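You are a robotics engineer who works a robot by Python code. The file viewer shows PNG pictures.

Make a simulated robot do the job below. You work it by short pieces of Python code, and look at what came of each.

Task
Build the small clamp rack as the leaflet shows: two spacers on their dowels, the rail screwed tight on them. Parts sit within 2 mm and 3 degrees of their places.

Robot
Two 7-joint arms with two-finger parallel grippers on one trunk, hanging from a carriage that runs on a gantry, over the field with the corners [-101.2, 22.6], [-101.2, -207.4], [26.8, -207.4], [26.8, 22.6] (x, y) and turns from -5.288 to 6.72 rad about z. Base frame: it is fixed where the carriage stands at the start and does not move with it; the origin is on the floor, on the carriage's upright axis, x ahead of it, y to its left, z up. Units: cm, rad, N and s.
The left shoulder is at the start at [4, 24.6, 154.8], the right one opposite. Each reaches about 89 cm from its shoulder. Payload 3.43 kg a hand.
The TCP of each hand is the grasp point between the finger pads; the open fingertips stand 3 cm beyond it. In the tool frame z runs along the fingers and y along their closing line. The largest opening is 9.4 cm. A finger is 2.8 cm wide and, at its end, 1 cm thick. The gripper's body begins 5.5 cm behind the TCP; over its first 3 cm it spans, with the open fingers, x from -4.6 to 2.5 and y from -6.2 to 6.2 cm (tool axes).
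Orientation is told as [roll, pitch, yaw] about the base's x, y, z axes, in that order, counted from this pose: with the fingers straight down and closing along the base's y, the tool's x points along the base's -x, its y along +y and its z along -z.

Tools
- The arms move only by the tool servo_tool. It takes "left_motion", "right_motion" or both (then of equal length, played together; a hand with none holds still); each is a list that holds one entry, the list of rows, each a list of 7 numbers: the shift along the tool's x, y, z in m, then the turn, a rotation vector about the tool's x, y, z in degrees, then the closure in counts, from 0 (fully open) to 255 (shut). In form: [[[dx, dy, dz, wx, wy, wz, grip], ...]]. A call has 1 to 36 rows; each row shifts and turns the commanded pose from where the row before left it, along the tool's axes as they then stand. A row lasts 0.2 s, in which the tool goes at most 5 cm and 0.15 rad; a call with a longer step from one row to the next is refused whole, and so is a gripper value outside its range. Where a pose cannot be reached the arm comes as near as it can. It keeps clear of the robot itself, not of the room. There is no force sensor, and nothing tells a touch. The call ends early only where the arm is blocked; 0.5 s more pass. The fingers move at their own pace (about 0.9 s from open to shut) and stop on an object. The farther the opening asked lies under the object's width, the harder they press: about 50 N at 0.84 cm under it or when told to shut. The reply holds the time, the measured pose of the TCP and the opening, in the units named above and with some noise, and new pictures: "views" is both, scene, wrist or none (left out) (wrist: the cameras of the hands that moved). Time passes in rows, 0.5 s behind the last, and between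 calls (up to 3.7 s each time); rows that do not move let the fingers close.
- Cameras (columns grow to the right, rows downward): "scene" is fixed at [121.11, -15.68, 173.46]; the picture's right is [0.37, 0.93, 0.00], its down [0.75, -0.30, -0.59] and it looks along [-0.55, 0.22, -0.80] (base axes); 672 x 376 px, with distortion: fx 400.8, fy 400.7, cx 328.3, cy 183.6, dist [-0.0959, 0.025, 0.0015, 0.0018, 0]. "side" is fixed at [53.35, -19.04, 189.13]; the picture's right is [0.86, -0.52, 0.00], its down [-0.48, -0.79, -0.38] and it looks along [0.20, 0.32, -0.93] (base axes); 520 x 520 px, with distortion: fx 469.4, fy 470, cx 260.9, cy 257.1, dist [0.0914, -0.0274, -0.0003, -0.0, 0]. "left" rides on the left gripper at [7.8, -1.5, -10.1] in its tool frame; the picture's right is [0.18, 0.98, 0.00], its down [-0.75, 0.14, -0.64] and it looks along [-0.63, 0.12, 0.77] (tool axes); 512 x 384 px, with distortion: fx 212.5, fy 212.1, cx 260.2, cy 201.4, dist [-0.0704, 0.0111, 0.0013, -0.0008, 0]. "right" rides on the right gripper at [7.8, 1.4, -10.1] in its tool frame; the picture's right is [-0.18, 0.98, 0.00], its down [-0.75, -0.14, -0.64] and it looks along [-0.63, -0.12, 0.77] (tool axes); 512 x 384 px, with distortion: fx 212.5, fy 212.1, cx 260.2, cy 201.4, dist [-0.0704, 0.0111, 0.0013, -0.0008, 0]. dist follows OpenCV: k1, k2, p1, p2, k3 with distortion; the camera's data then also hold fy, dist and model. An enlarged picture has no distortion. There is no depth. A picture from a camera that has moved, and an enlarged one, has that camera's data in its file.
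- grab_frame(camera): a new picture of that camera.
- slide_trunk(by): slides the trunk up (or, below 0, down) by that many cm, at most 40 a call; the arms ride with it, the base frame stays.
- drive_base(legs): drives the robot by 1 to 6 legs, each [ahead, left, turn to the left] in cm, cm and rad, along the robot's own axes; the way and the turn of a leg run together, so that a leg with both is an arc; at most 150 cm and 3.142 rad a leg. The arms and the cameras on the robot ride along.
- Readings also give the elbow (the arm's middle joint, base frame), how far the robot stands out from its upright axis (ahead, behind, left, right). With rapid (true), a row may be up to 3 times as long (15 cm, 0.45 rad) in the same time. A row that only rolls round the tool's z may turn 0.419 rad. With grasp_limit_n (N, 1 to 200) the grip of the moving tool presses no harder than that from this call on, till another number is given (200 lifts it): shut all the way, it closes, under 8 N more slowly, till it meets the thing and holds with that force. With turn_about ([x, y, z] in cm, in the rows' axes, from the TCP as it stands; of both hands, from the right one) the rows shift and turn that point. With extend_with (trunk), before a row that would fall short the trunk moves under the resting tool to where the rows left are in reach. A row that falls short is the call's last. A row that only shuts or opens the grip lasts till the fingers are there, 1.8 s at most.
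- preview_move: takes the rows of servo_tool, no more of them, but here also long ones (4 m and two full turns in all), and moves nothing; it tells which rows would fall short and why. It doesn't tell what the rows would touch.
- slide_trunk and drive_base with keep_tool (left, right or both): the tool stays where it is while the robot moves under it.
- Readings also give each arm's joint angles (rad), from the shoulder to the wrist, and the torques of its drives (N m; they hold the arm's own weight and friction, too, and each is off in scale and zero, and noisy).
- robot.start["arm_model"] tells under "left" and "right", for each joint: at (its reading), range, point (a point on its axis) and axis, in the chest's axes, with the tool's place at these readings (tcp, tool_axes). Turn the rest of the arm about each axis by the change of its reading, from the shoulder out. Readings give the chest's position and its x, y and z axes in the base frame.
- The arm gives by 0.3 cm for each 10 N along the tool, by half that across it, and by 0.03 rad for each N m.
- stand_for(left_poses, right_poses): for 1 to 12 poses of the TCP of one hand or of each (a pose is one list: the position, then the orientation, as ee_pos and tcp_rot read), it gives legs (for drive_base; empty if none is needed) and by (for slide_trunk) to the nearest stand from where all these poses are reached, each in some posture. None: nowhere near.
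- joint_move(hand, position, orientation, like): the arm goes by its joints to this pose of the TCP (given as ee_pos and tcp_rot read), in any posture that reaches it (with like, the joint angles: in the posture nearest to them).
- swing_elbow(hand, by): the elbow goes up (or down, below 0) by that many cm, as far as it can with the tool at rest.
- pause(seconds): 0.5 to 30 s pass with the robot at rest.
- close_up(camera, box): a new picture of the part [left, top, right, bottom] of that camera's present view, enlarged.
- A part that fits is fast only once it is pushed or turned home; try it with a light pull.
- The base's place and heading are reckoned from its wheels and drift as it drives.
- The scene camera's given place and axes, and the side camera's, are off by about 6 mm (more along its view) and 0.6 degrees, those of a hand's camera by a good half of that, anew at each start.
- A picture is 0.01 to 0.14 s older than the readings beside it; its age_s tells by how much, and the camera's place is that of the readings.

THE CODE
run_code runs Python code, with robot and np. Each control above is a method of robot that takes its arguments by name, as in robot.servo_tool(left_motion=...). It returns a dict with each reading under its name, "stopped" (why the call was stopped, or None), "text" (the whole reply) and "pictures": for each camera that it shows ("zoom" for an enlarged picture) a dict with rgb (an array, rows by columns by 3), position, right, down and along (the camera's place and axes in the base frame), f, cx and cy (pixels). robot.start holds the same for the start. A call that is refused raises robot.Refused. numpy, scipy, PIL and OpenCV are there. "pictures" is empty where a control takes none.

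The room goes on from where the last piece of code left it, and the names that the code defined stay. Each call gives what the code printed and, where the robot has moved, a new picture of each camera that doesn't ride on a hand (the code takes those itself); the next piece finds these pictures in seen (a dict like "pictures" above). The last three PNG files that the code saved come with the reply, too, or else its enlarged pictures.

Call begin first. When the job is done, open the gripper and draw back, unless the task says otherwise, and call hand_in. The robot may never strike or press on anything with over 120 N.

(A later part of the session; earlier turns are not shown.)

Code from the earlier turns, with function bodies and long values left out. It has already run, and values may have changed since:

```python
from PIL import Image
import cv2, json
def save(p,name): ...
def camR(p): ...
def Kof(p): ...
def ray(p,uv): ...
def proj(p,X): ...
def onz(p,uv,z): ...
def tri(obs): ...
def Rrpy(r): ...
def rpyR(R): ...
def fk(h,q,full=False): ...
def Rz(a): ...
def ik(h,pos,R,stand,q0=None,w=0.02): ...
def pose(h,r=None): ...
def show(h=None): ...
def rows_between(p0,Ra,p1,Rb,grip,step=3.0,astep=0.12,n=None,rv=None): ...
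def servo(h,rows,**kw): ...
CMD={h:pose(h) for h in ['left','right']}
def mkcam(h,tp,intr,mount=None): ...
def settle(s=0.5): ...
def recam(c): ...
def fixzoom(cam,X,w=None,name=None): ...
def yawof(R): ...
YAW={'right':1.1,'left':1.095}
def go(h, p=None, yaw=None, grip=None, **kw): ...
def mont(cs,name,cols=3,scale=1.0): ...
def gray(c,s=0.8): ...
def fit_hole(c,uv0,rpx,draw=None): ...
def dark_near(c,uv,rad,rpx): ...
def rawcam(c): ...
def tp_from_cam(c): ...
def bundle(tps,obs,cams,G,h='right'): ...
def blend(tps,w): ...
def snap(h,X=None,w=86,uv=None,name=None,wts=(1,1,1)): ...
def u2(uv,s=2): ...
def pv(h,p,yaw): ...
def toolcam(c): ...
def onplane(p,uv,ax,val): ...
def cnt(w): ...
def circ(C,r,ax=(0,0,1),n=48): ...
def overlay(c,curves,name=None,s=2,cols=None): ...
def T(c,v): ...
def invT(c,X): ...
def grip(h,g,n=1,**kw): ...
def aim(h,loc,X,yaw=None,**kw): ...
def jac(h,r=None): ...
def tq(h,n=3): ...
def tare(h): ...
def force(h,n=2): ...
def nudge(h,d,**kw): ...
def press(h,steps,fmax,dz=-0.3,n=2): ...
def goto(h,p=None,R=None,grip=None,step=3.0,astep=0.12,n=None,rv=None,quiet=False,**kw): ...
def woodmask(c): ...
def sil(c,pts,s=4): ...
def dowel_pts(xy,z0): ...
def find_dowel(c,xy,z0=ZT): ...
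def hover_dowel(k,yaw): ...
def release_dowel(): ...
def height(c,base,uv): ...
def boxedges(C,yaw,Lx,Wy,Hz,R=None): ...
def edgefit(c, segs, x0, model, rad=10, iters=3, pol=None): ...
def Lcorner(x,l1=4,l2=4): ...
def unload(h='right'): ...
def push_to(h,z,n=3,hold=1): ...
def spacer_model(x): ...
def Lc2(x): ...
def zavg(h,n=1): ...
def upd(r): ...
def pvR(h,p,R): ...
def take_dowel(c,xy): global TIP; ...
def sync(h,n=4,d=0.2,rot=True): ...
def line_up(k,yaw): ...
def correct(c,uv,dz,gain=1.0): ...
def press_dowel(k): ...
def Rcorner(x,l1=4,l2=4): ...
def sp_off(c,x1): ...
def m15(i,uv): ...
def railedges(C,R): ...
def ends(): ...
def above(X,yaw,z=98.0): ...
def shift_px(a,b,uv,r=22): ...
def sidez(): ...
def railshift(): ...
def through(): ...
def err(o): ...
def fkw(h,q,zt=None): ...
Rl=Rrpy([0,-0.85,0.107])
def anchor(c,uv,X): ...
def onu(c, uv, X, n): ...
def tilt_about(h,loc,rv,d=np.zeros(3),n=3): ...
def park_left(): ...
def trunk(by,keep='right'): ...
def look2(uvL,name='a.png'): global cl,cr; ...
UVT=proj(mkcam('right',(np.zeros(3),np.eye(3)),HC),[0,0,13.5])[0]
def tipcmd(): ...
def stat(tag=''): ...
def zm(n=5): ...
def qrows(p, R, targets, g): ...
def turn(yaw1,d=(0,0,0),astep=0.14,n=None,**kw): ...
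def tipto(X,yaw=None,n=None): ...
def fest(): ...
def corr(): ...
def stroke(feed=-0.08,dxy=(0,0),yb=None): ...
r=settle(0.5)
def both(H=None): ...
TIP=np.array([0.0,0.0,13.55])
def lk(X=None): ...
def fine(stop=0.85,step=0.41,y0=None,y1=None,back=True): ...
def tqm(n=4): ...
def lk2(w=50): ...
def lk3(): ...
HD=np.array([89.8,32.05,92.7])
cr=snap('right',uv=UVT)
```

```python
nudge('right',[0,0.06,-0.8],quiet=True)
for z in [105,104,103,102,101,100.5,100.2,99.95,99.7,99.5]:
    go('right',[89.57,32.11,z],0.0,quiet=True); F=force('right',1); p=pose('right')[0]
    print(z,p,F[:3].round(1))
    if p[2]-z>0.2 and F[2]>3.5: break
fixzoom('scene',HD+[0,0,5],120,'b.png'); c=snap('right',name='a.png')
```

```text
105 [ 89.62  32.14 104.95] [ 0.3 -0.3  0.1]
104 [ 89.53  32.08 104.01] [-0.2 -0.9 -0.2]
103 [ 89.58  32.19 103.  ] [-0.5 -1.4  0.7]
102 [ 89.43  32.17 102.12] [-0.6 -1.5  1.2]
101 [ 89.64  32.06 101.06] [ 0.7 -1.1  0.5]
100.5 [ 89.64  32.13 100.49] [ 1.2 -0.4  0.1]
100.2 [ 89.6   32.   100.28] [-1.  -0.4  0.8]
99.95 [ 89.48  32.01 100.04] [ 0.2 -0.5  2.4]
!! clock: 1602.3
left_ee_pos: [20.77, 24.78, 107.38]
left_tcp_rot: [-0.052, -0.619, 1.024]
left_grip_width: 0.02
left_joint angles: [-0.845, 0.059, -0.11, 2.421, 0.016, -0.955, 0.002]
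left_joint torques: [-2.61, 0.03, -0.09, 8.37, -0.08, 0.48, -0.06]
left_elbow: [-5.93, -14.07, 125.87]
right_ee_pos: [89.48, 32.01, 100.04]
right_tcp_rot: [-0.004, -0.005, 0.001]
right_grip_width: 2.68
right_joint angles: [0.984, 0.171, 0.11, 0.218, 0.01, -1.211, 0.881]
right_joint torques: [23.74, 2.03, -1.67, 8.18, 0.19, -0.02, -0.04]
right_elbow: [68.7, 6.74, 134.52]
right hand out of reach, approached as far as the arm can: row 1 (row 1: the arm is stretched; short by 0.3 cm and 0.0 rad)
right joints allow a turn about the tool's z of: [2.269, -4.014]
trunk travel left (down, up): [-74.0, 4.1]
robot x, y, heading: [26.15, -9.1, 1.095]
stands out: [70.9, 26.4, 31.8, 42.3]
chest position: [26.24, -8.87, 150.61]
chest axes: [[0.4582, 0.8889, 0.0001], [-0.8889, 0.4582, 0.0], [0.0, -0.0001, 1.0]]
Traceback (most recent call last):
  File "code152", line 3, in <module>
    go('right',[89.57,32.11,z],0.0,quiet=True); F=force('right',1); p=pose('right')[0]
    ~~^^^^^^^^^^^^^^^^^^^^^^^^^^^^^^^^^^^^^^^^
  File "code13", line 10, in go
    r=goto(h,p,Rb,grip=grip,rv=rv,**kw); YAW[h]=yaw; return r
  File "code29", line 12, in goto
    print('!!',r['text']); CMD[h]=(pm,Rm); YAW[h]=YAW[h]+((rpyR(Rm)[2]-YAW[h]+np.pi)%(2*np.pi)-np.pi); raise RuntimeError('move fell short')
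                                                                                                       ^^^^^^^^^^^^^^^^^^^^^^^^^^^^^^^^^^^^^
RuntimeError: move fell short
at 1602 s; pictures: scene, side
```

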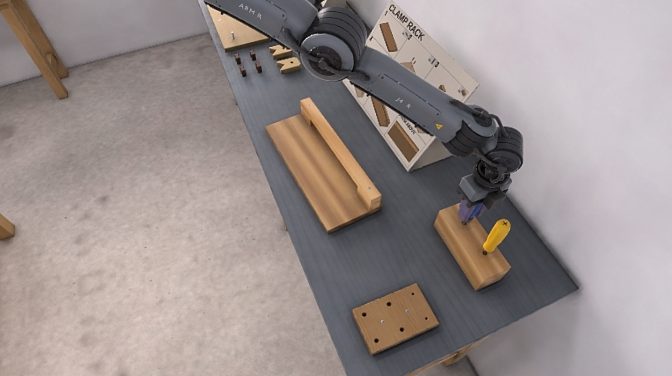

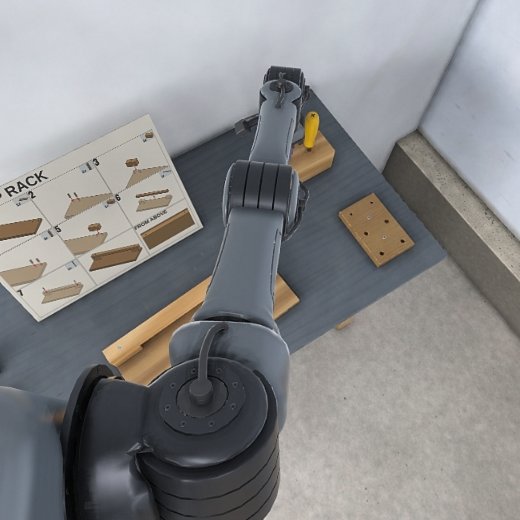

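```python
trunk(-2,'right'); YAW['right']=0.0
tare('right')
p0=CMD['right'][0].copy()
for i in range(1,5):
    go('right',[89.55,32.08,p0[2]-0.15*i],0.0,quiet=True); F=force('right',2); p=pose('right')[0]
    print(CMD['right'][0][2].round(2),p,F[:3].round(1))
    if F[2]>3.0: break
fixzoom('scene',HD+[0,0,5],120,'b.png'); c=snap('right',name='a.png')
```

```text
chest [26.13, -9.05, 148.77] [20.69, 24.7, 105.38] [89.44, 31.96, 100.04]
99.89 [ 89.68  31.99 100.08] [-1.3 -2.8  5.1]
at 1606 s; pictures: scene, side, b.png, a.png
```

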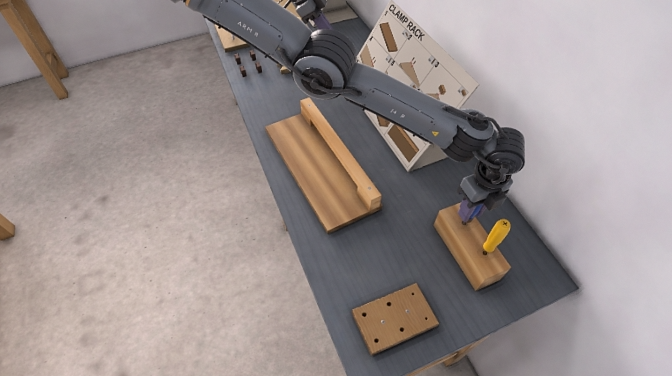

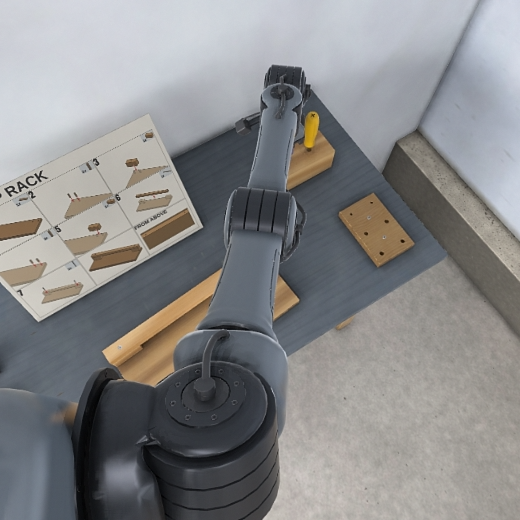

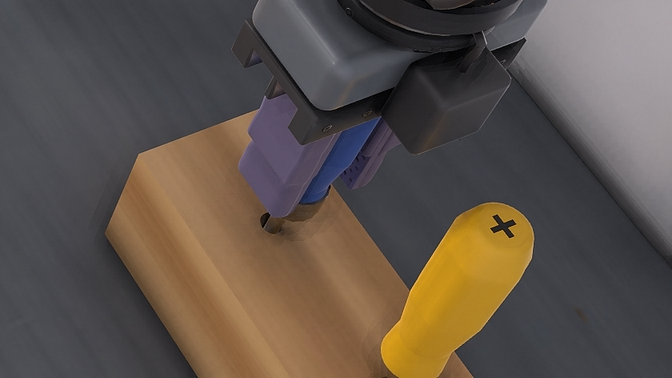

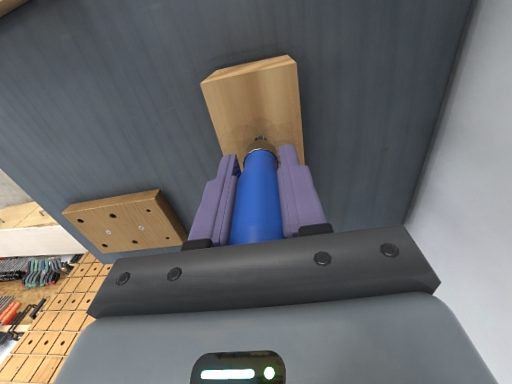

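```python
nudge('right',[0,0,0.18],quiet=True)
grip('right',cnt(5.0),3)
nudge('right',[0,0,11],step=1.5)
fixzoom('scene',HD+[3,0,6],140,'b.png'); c=snap('right',name='a.png')
```

```text
right w 4.96
right at [ 89.65  32.12 111.19] err [0.1  0.04 0.12] rot err [-0.005  0.003  0.   ] w 4.96
at 1610 s; pictures: scene, side, b.png, a.png
```

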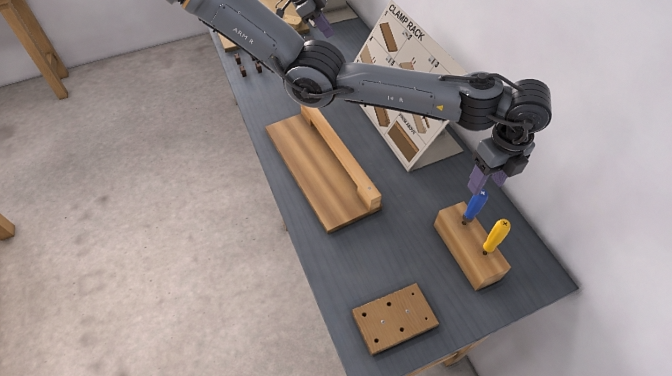

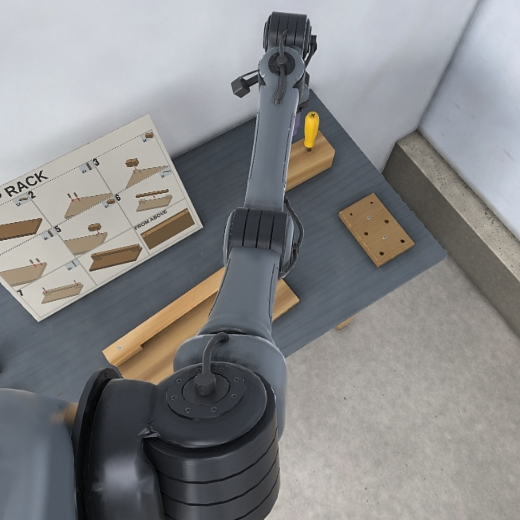

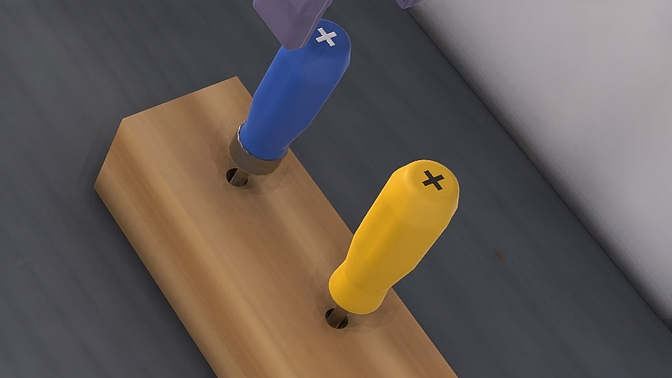

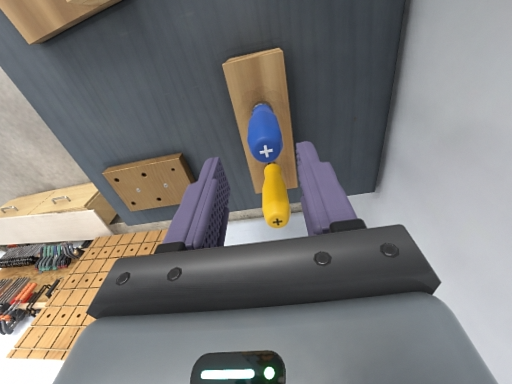

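```python
go('right',[84,20,112],0.0,quiet=True)
go('right',[84,4,112],0.6,quiet=True)
trunk(5.5,None); YAW['right']=0.6
fixzoom('scene',np.array([72.5,16,90]),90,'a.png'); fixzoom('scene',np.array([38.4,12.5,90]),90,'b.png')
r=robot.close_up(camera='side',box=[0,105,220,325]); Image.fromarray(cv2.resize(r['pictures']['zoom']['rgb'],None,fx=2,fy=2,interpolation=cv2.INTER_CUBIC)).save('c.png')
```

```text
!! clock: 1612.3
left_ee_pos: [20.73, 24.71, 105.35]
left_tcp_rot: [-0.052, -0.619, 1.024]
left_grip_width: 0.02
left_joint angles: [-0.846, 0.059, -0.11, 2.421, 0.017, -0.953, 0.0]
left_joint torques: [-2.57, -0.1, -0.04, 8.12, -0.13, 0.54, -0.05]
left_elbow: [-5.95, -14.33, 123.72]
right_ee_pos: [84.33, 19.49, 112.04]
right_tcp_rot: [0.001, -0.003, 0.018]
right_grip_width: 4.96
right_joint angles: [0.382, 0.086, 0.295, 1.62, -0.079, -2.009, 0.843]
right_joint torques: [16.01, 4.26, -2.39, 8.85, 0.21, 0.03, -0.01]
right_elbow: [60.45, -4.81, 118.39]
right hand out of reach, approached as far as the arm can: row 1 (row 1: joint 6 at its end (1 is at the shoulder); short by 2.2 cm and 0.087 rad)
right joints allow a turn about the tool's z of: [2.269, -0.349]
trunk travel left (down, up): [-72.0, 6.1]
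robot x, y, heading: [26.15, -9.1, 1.095]
stands out: [57.3, 26.4, 31.7, 43.2]
chest position: [26.22, -8.99, 148.65]
chest axes: [[0.4581, 0.8889, 0.0001], [-0.8889, 0.4581, -0.0001], [-0.0001, 0.0, 1.0]]
Traceback (most recent call last):
  File "code155", line 2, in <module>
    go('right',[84,4,112],0.6,quiet=True)
    ~~^^^^^^^^^^^^^^^^^^^^^^^^^^^^^^^^^^^
  File "code13", line 10, in go
    r=goto(h,p,Rb,grip=grip,rv=rv,**kw); YAW[h]=yaw; return r
  File "code29", line 12, in goto
    print('!!',r['text']); CMD[h]=(pm,Rm); YAW[h]=YAW[h]+((rpyR(Rm)[2]-YAW[h]+np.pi)%(2*np.pi)-np.pi); raise RuntimeError('move fell short')
                                                                                                       ^^^^^^^^^^^^^^^^^^^^^^^^^^^^^^^^^^^^^
RuntimeError: move fell short
at 1612 s; pictures: scene, side
```

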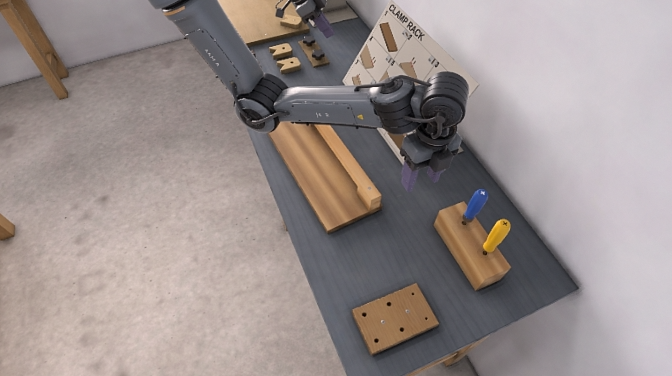

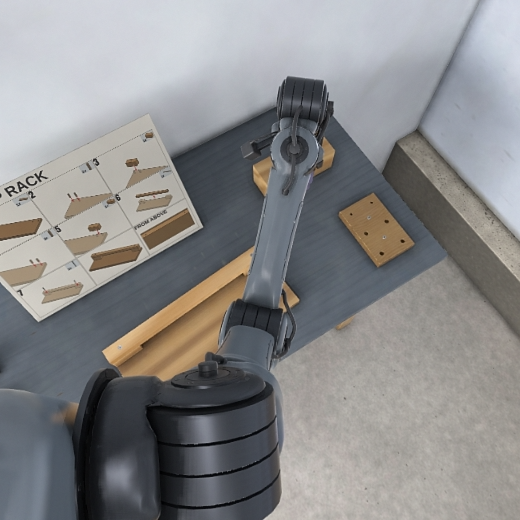

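```python
trunk(5.8,'right'); YAW['right']=0.018
print(pv('right',[84,4,110],0.3))
go('right',[84,4,110],0.3,quiet=True)
fixzoom('scene',np.array([72.5,16,90]),90,'a.png'); fixzoom('scene',np.array([38.4,12.5,90]),90,'b.png')
r=robot.close_up(camera='side',box=[0,105,220,325]); Image.fromarray(cv2.resize(r['pictures']['zoom']['rgb'],None,fx=2,fy=2,interpolation=cv2.INTER_CUBIC)).save('c.png')
```

```text
chest [26.15, -8.9, 154.18] [20.78, 24.71, 111.2] [84.04, 19.63, 111.93]
every row is in reach
at 1615 s; pictures: scene, side, a.png, b.png, c.png
```

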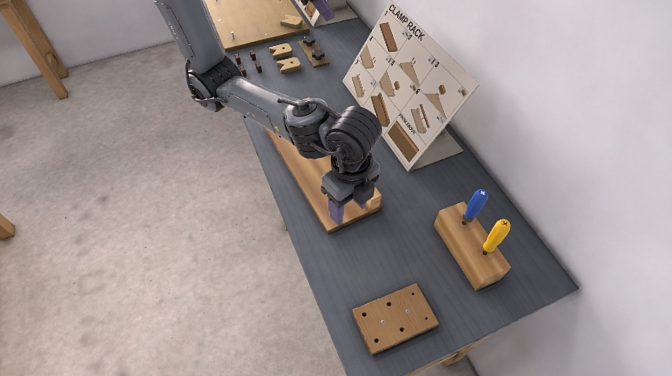

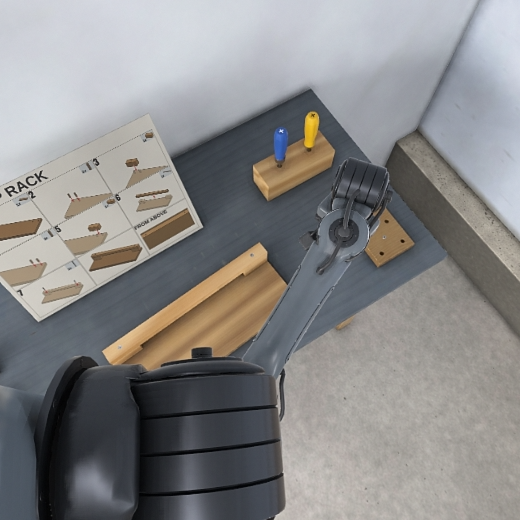

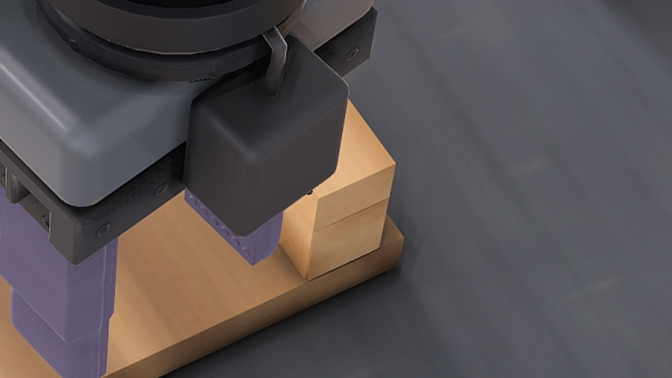

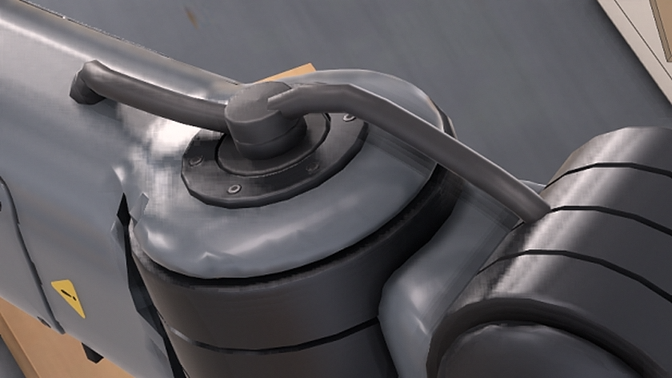

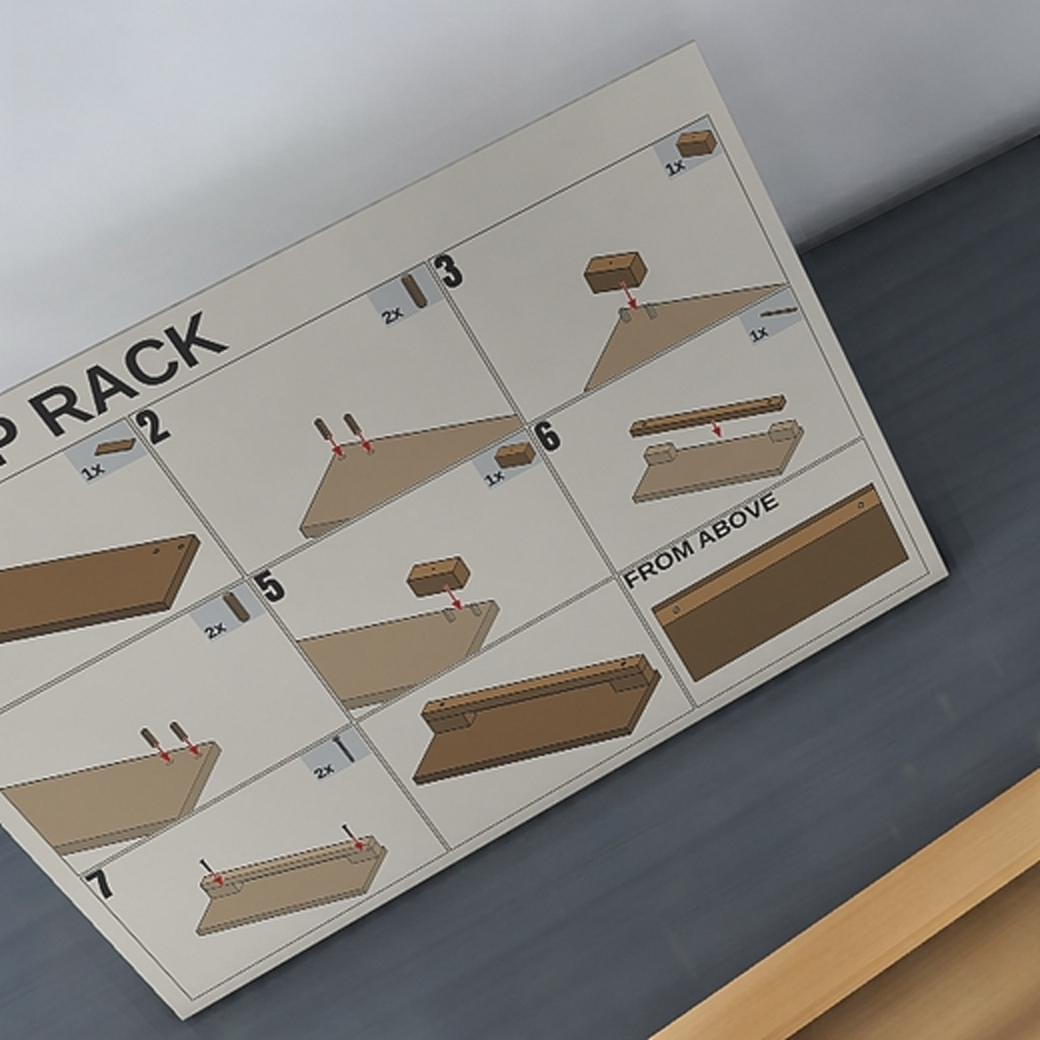

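```python
Ri=Rrpy([0,-0.7,1.25])
print(pvR('right',[68,-3,103],Ri))
go('right',[76,-2,108],0.6,quiet=True)
print(pvR('right',[68,-3,103],Ri))
```

```text
right hand would fall short: row 3, 5, 6, 7, 8, 9, 10 (row 3: the arm would meet the robot's body; short by 0.9 cm and 0.052 rad; another posture of the arm reaches the last pose; with extend_with the robot looks for a place from which the rows are in reach)
!! clock: 1616.8
left_ee_pos: [20.77, 24.73, 111.22]
left_tcp_rot: [-0.052, -0.619, 1.024]
left_grip_width: 0.02
left_joint angles: [-0.846, 0.063, -0.112, 2.417, 0.017, -0.949, 0.002]
left_joint torques: [-2.69, 0.17, 0.06, 8.36, -0.15, 0.49, -0.02]
left_elbow: [-6.08, -14.06, 129.57]
right_ee_pos: [81.47, 2.01, 109.47]
right_tcp_rot: [0.001, 0.0, 0.401]
right_grip_width: 4.96
right_joint angles: [0.112, -0.182, 0.845, 1.909, -0.639, -1.913, 0.466]
right_joint torques: [9.65, 4.07, -3.74, 8.79, 0.25, -0.05, -0.06]
right_elbow: [49.38, -9.7, 121.28]
right hand out of reach, approached as far as the arm can: row 2 (row 2: the arm would meet the robot's body; short by 1.7 cm and 0.052 rad)
right joints allow a turn about the tool's z of: [3.316, 0.0]
trunk travel left (down, up): [-77.8, 0.3]
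robot x, y, heading: [26.15, -9.09, 1.095]
stands out: [40.0, 26.4, 31.9, 49.3]
chest position: [26.09, -9.06, 154.49]
chest axes: [[0.4581, 0.8889, 0.0], [-0.8889, 0.4581, 0.0001], [0.0001, -0.0001, 1.0]]
Traceback (most recent call last):
  File "code157", line 3, in <module>
    go('right',[76,-2,108],0.6,quiet=True)
    ~~^^^^^^^^^^^^^^^^^^^^^^^^^^^^^^^^^^^^
  File "code13", line 10, in go
    r=goto(h,p,Rb,grip=grip,rv=rv,**kw); YAW[h]=yaw; return r
  File "code29", line 12, in goto
    print('!!',r['text']); CMD[h]=(pm,Rm); YAW[h]=YAW[h]+((rpyR(Rm)[2]-YAW[h]+np.pi)%(2*np.pi)-np.pi); raise RuntimeError('move fell short')
                                                                                                       ^^^^^^^^^^^^^^^^^^^^^^^^^^^^^^^^^^^^^
RuntimeError: move fell short
at 1617 s; pictures: scene, side
```

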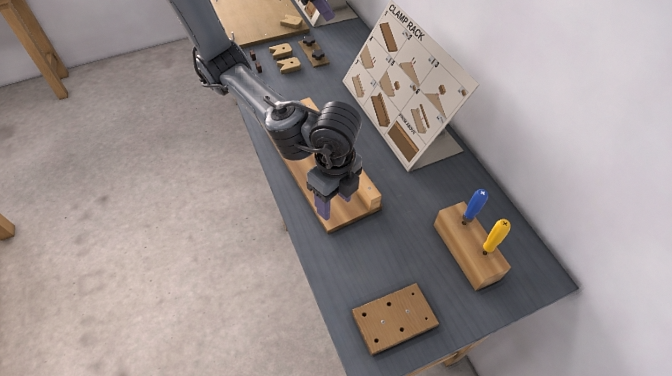

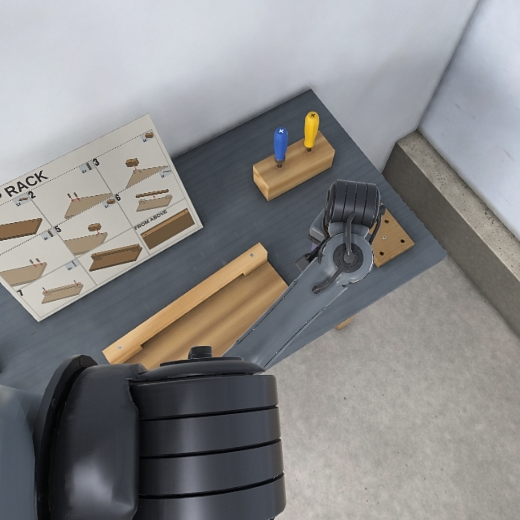

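```python
go('right',[84,8,110],0.0,quiet=True)
print(pv('right',[88,20,113],-0.4))
go('right',[88,20,113],-0.4,quiet=True)
print(pvR('left',[26,10,102],Rrpy([0,-0.75,0.4])))
goto('left',[24,15,104],Rrpy([0,-0.75,0.4]),quiet=True)
goto('left',[26,8,99],Rrpy([0,-0.75,0.4]),quiet=True)
fixzoom('scene',np.array([72.5,16,90]),80,'a.png'); fixzoom('scene',np.array([38.4,12.5,90]),80,'b.png')
c=snap('left',np.array([36,12.3,90.3]),w=130,name='c.png')
```

```text
every row is in reach
every row is in reach
at 1622 s; pictures: scene, side, a.png, b.png, c.png
```

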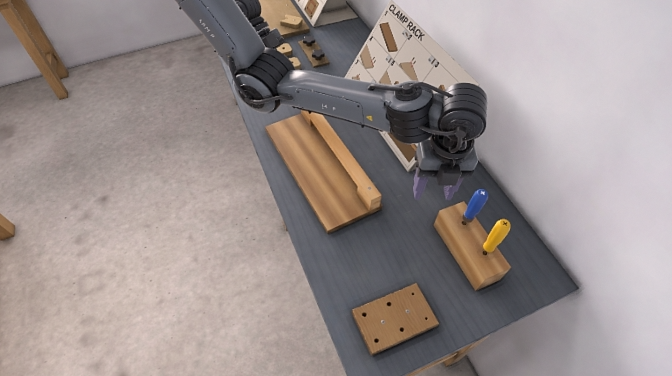

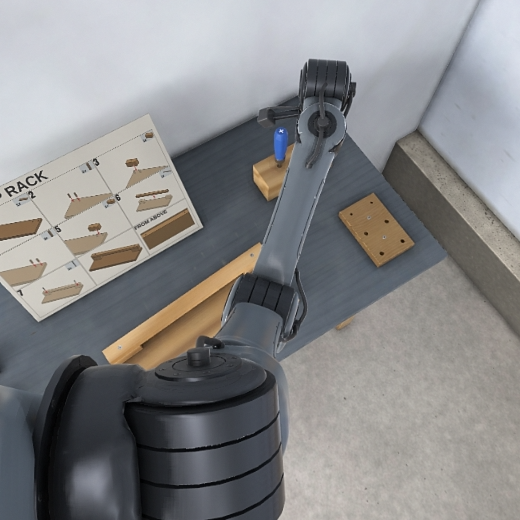

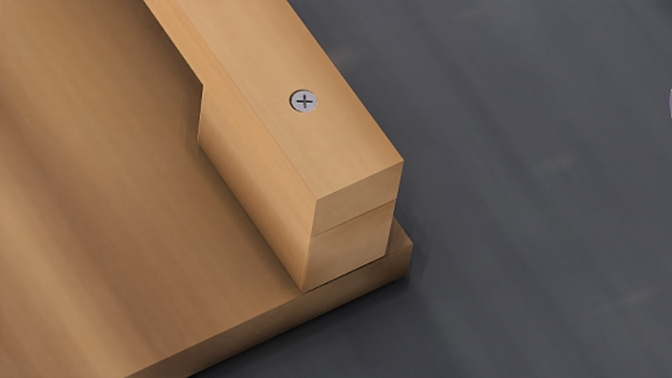

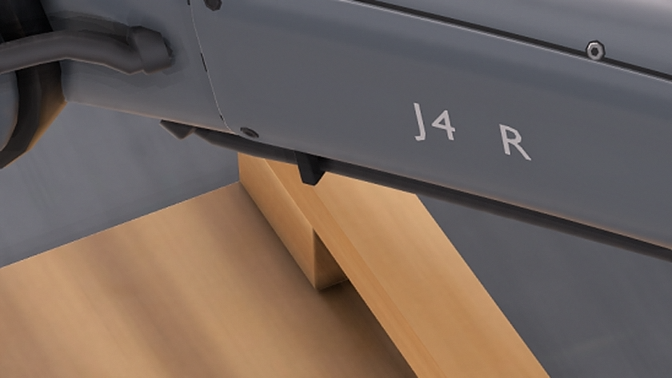

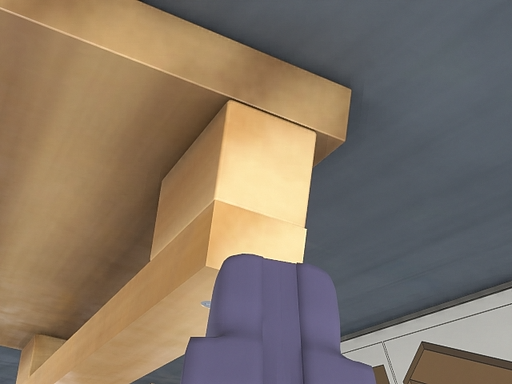

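```python
X=np.array([35.1,12.2,87.9])
c=snap('left',X,w=70); Image.fromarray(cv2.resize(c['rgb'],None,fx=2,fy=2,interpolation=cv2.INTER_CUBIC)).save('a.png')
print(c['position'], np.linalg.norm(c['position']-X), c['f'] if 'f' in c else c.keys())
fixzoom('scene',np.array([75.2,16.3,88]),40,'b.png')
```

```text
[ 15.01    1.813 101.123] 26.197867471999636 1480.8
at 1622 s; pictures: a.png, b.png
```

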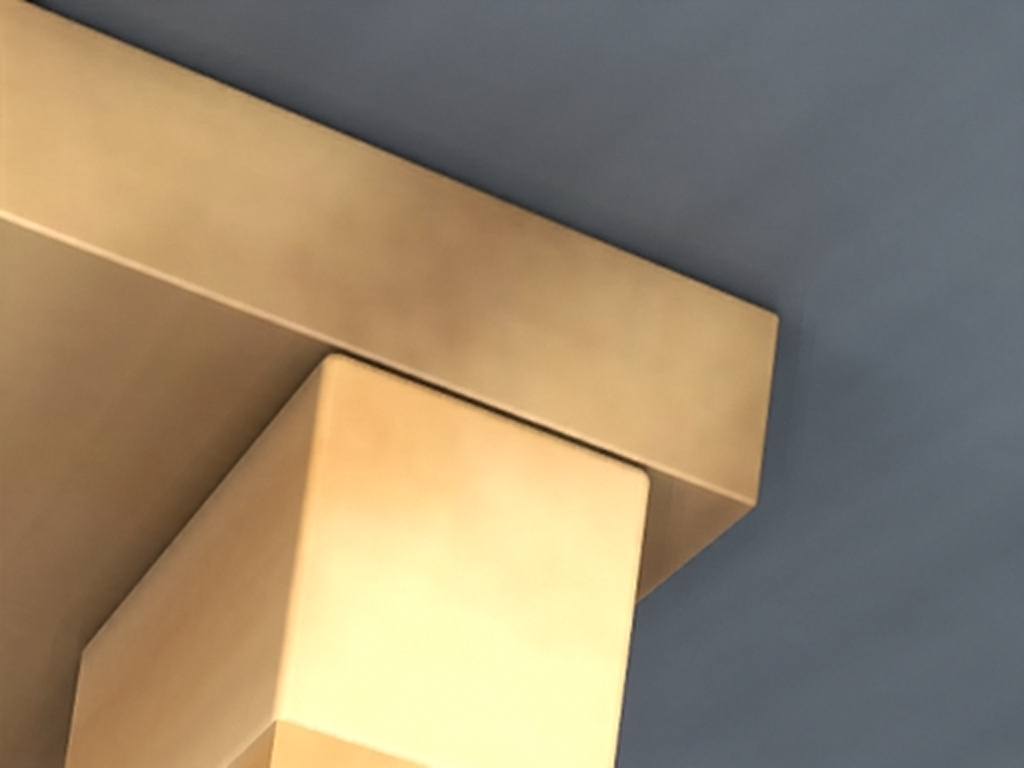

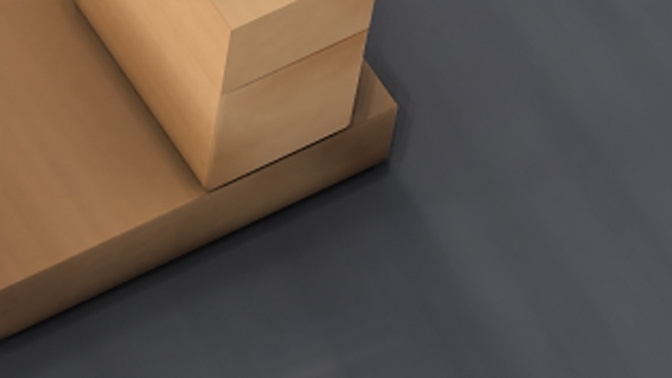

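```python
goto('left',[24,15,104],Rrpy([0,-0.75,0.4]),quiet=True)
print(pvR('left',[19,18,113],Rrpy([0,-0.75,0.6])))
park_left()
grip('left',0,2)
print(pv('right',[92,16,115],-0.5))
go('right',[92,16,114],-0.5,grip=0)
settle(2); show()
r=robot.close_up(camera='side',box=[80,200,320,400]); Image.fromarray(r['pictures']['zoom']['rgb']).save('a.png')
Image.fromarray(robot.start['pictures']['scene']['rgb']).save('b.png')
```

```text
every row is in reach
left [20.62, 24.67, 111.22] [-0.055, -0.619, 1.024] w 0.02 q [-0.855, 0.07, -0.11, 2.421, 0.014, -0.942, 0.012] tq [-2.89, -0.3, -0.23, 8.13, -0.04, 0.58, -0.07]
t 1624.8 chest [26.09, -9.07, 154.52] base [26.15, -9.1, 1.095]
left w 9.35
every row is in reach
right at [ 92.01  15.75 114.01] err [ 0.01 -0.25  0.01] rot err [ 0.003  0.011 -0.004] w 9.37
left [20.65, 24.67, 111.21] [-0.052, -0.621, 1.026] w 9.35 q [-0.855, 0.068, -0.112, 2.421, 0.019, -0.942, 0.007] tq [-2.72, 0.04, -0.03, 8.3, -0.07, 0.49, -0.06]
right [91.99, 15.76, 114.01] [-0.003, 0.009, -0.504] w 9.37 q [0.438, 0.162, 0.469, 1.398, -0.188, -1.871, 1.29] tq [16.74, 6.79, -2.19, 9.19, 0.15, 0.0, -0.03]
t 1629.4 chest [26.1, -9.07, 154.52] base [26.15, -9.1, 1.095]
at 1629 s; pictures: scene, side, a.png, b.png
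```

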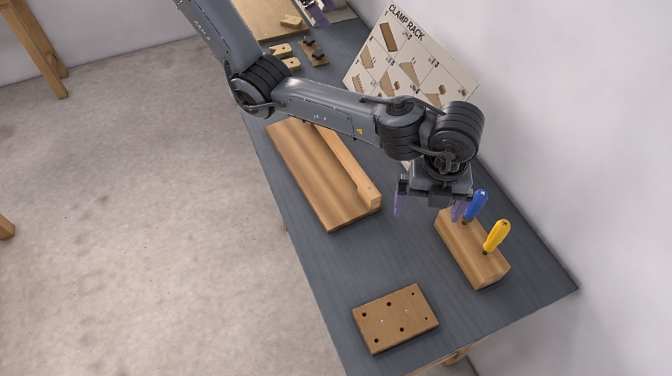

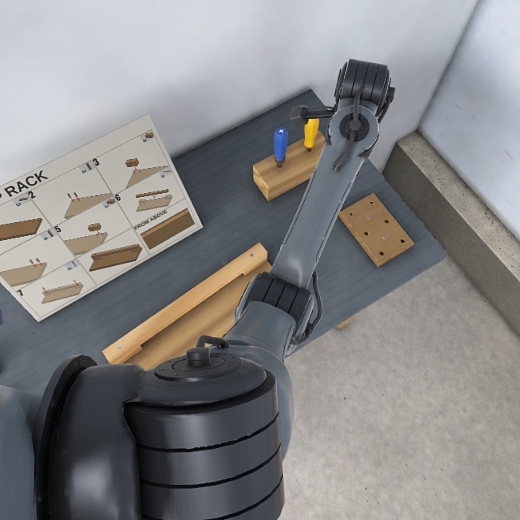

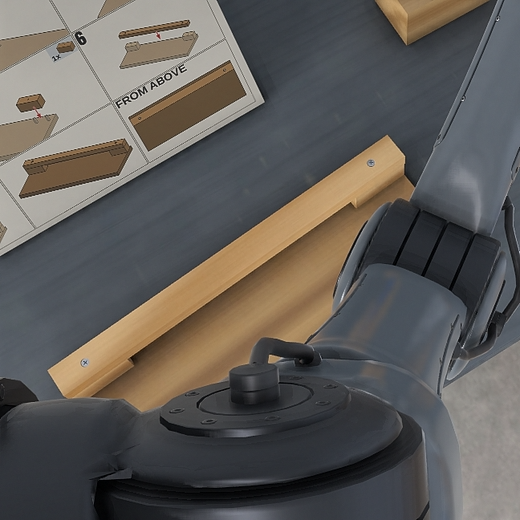

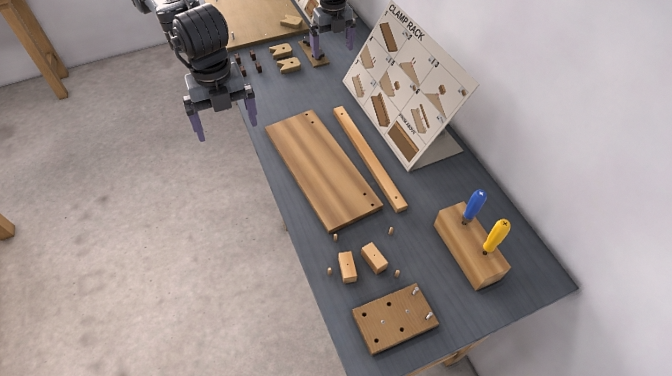

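Request:
hand_in()

```text
Handed in.
```

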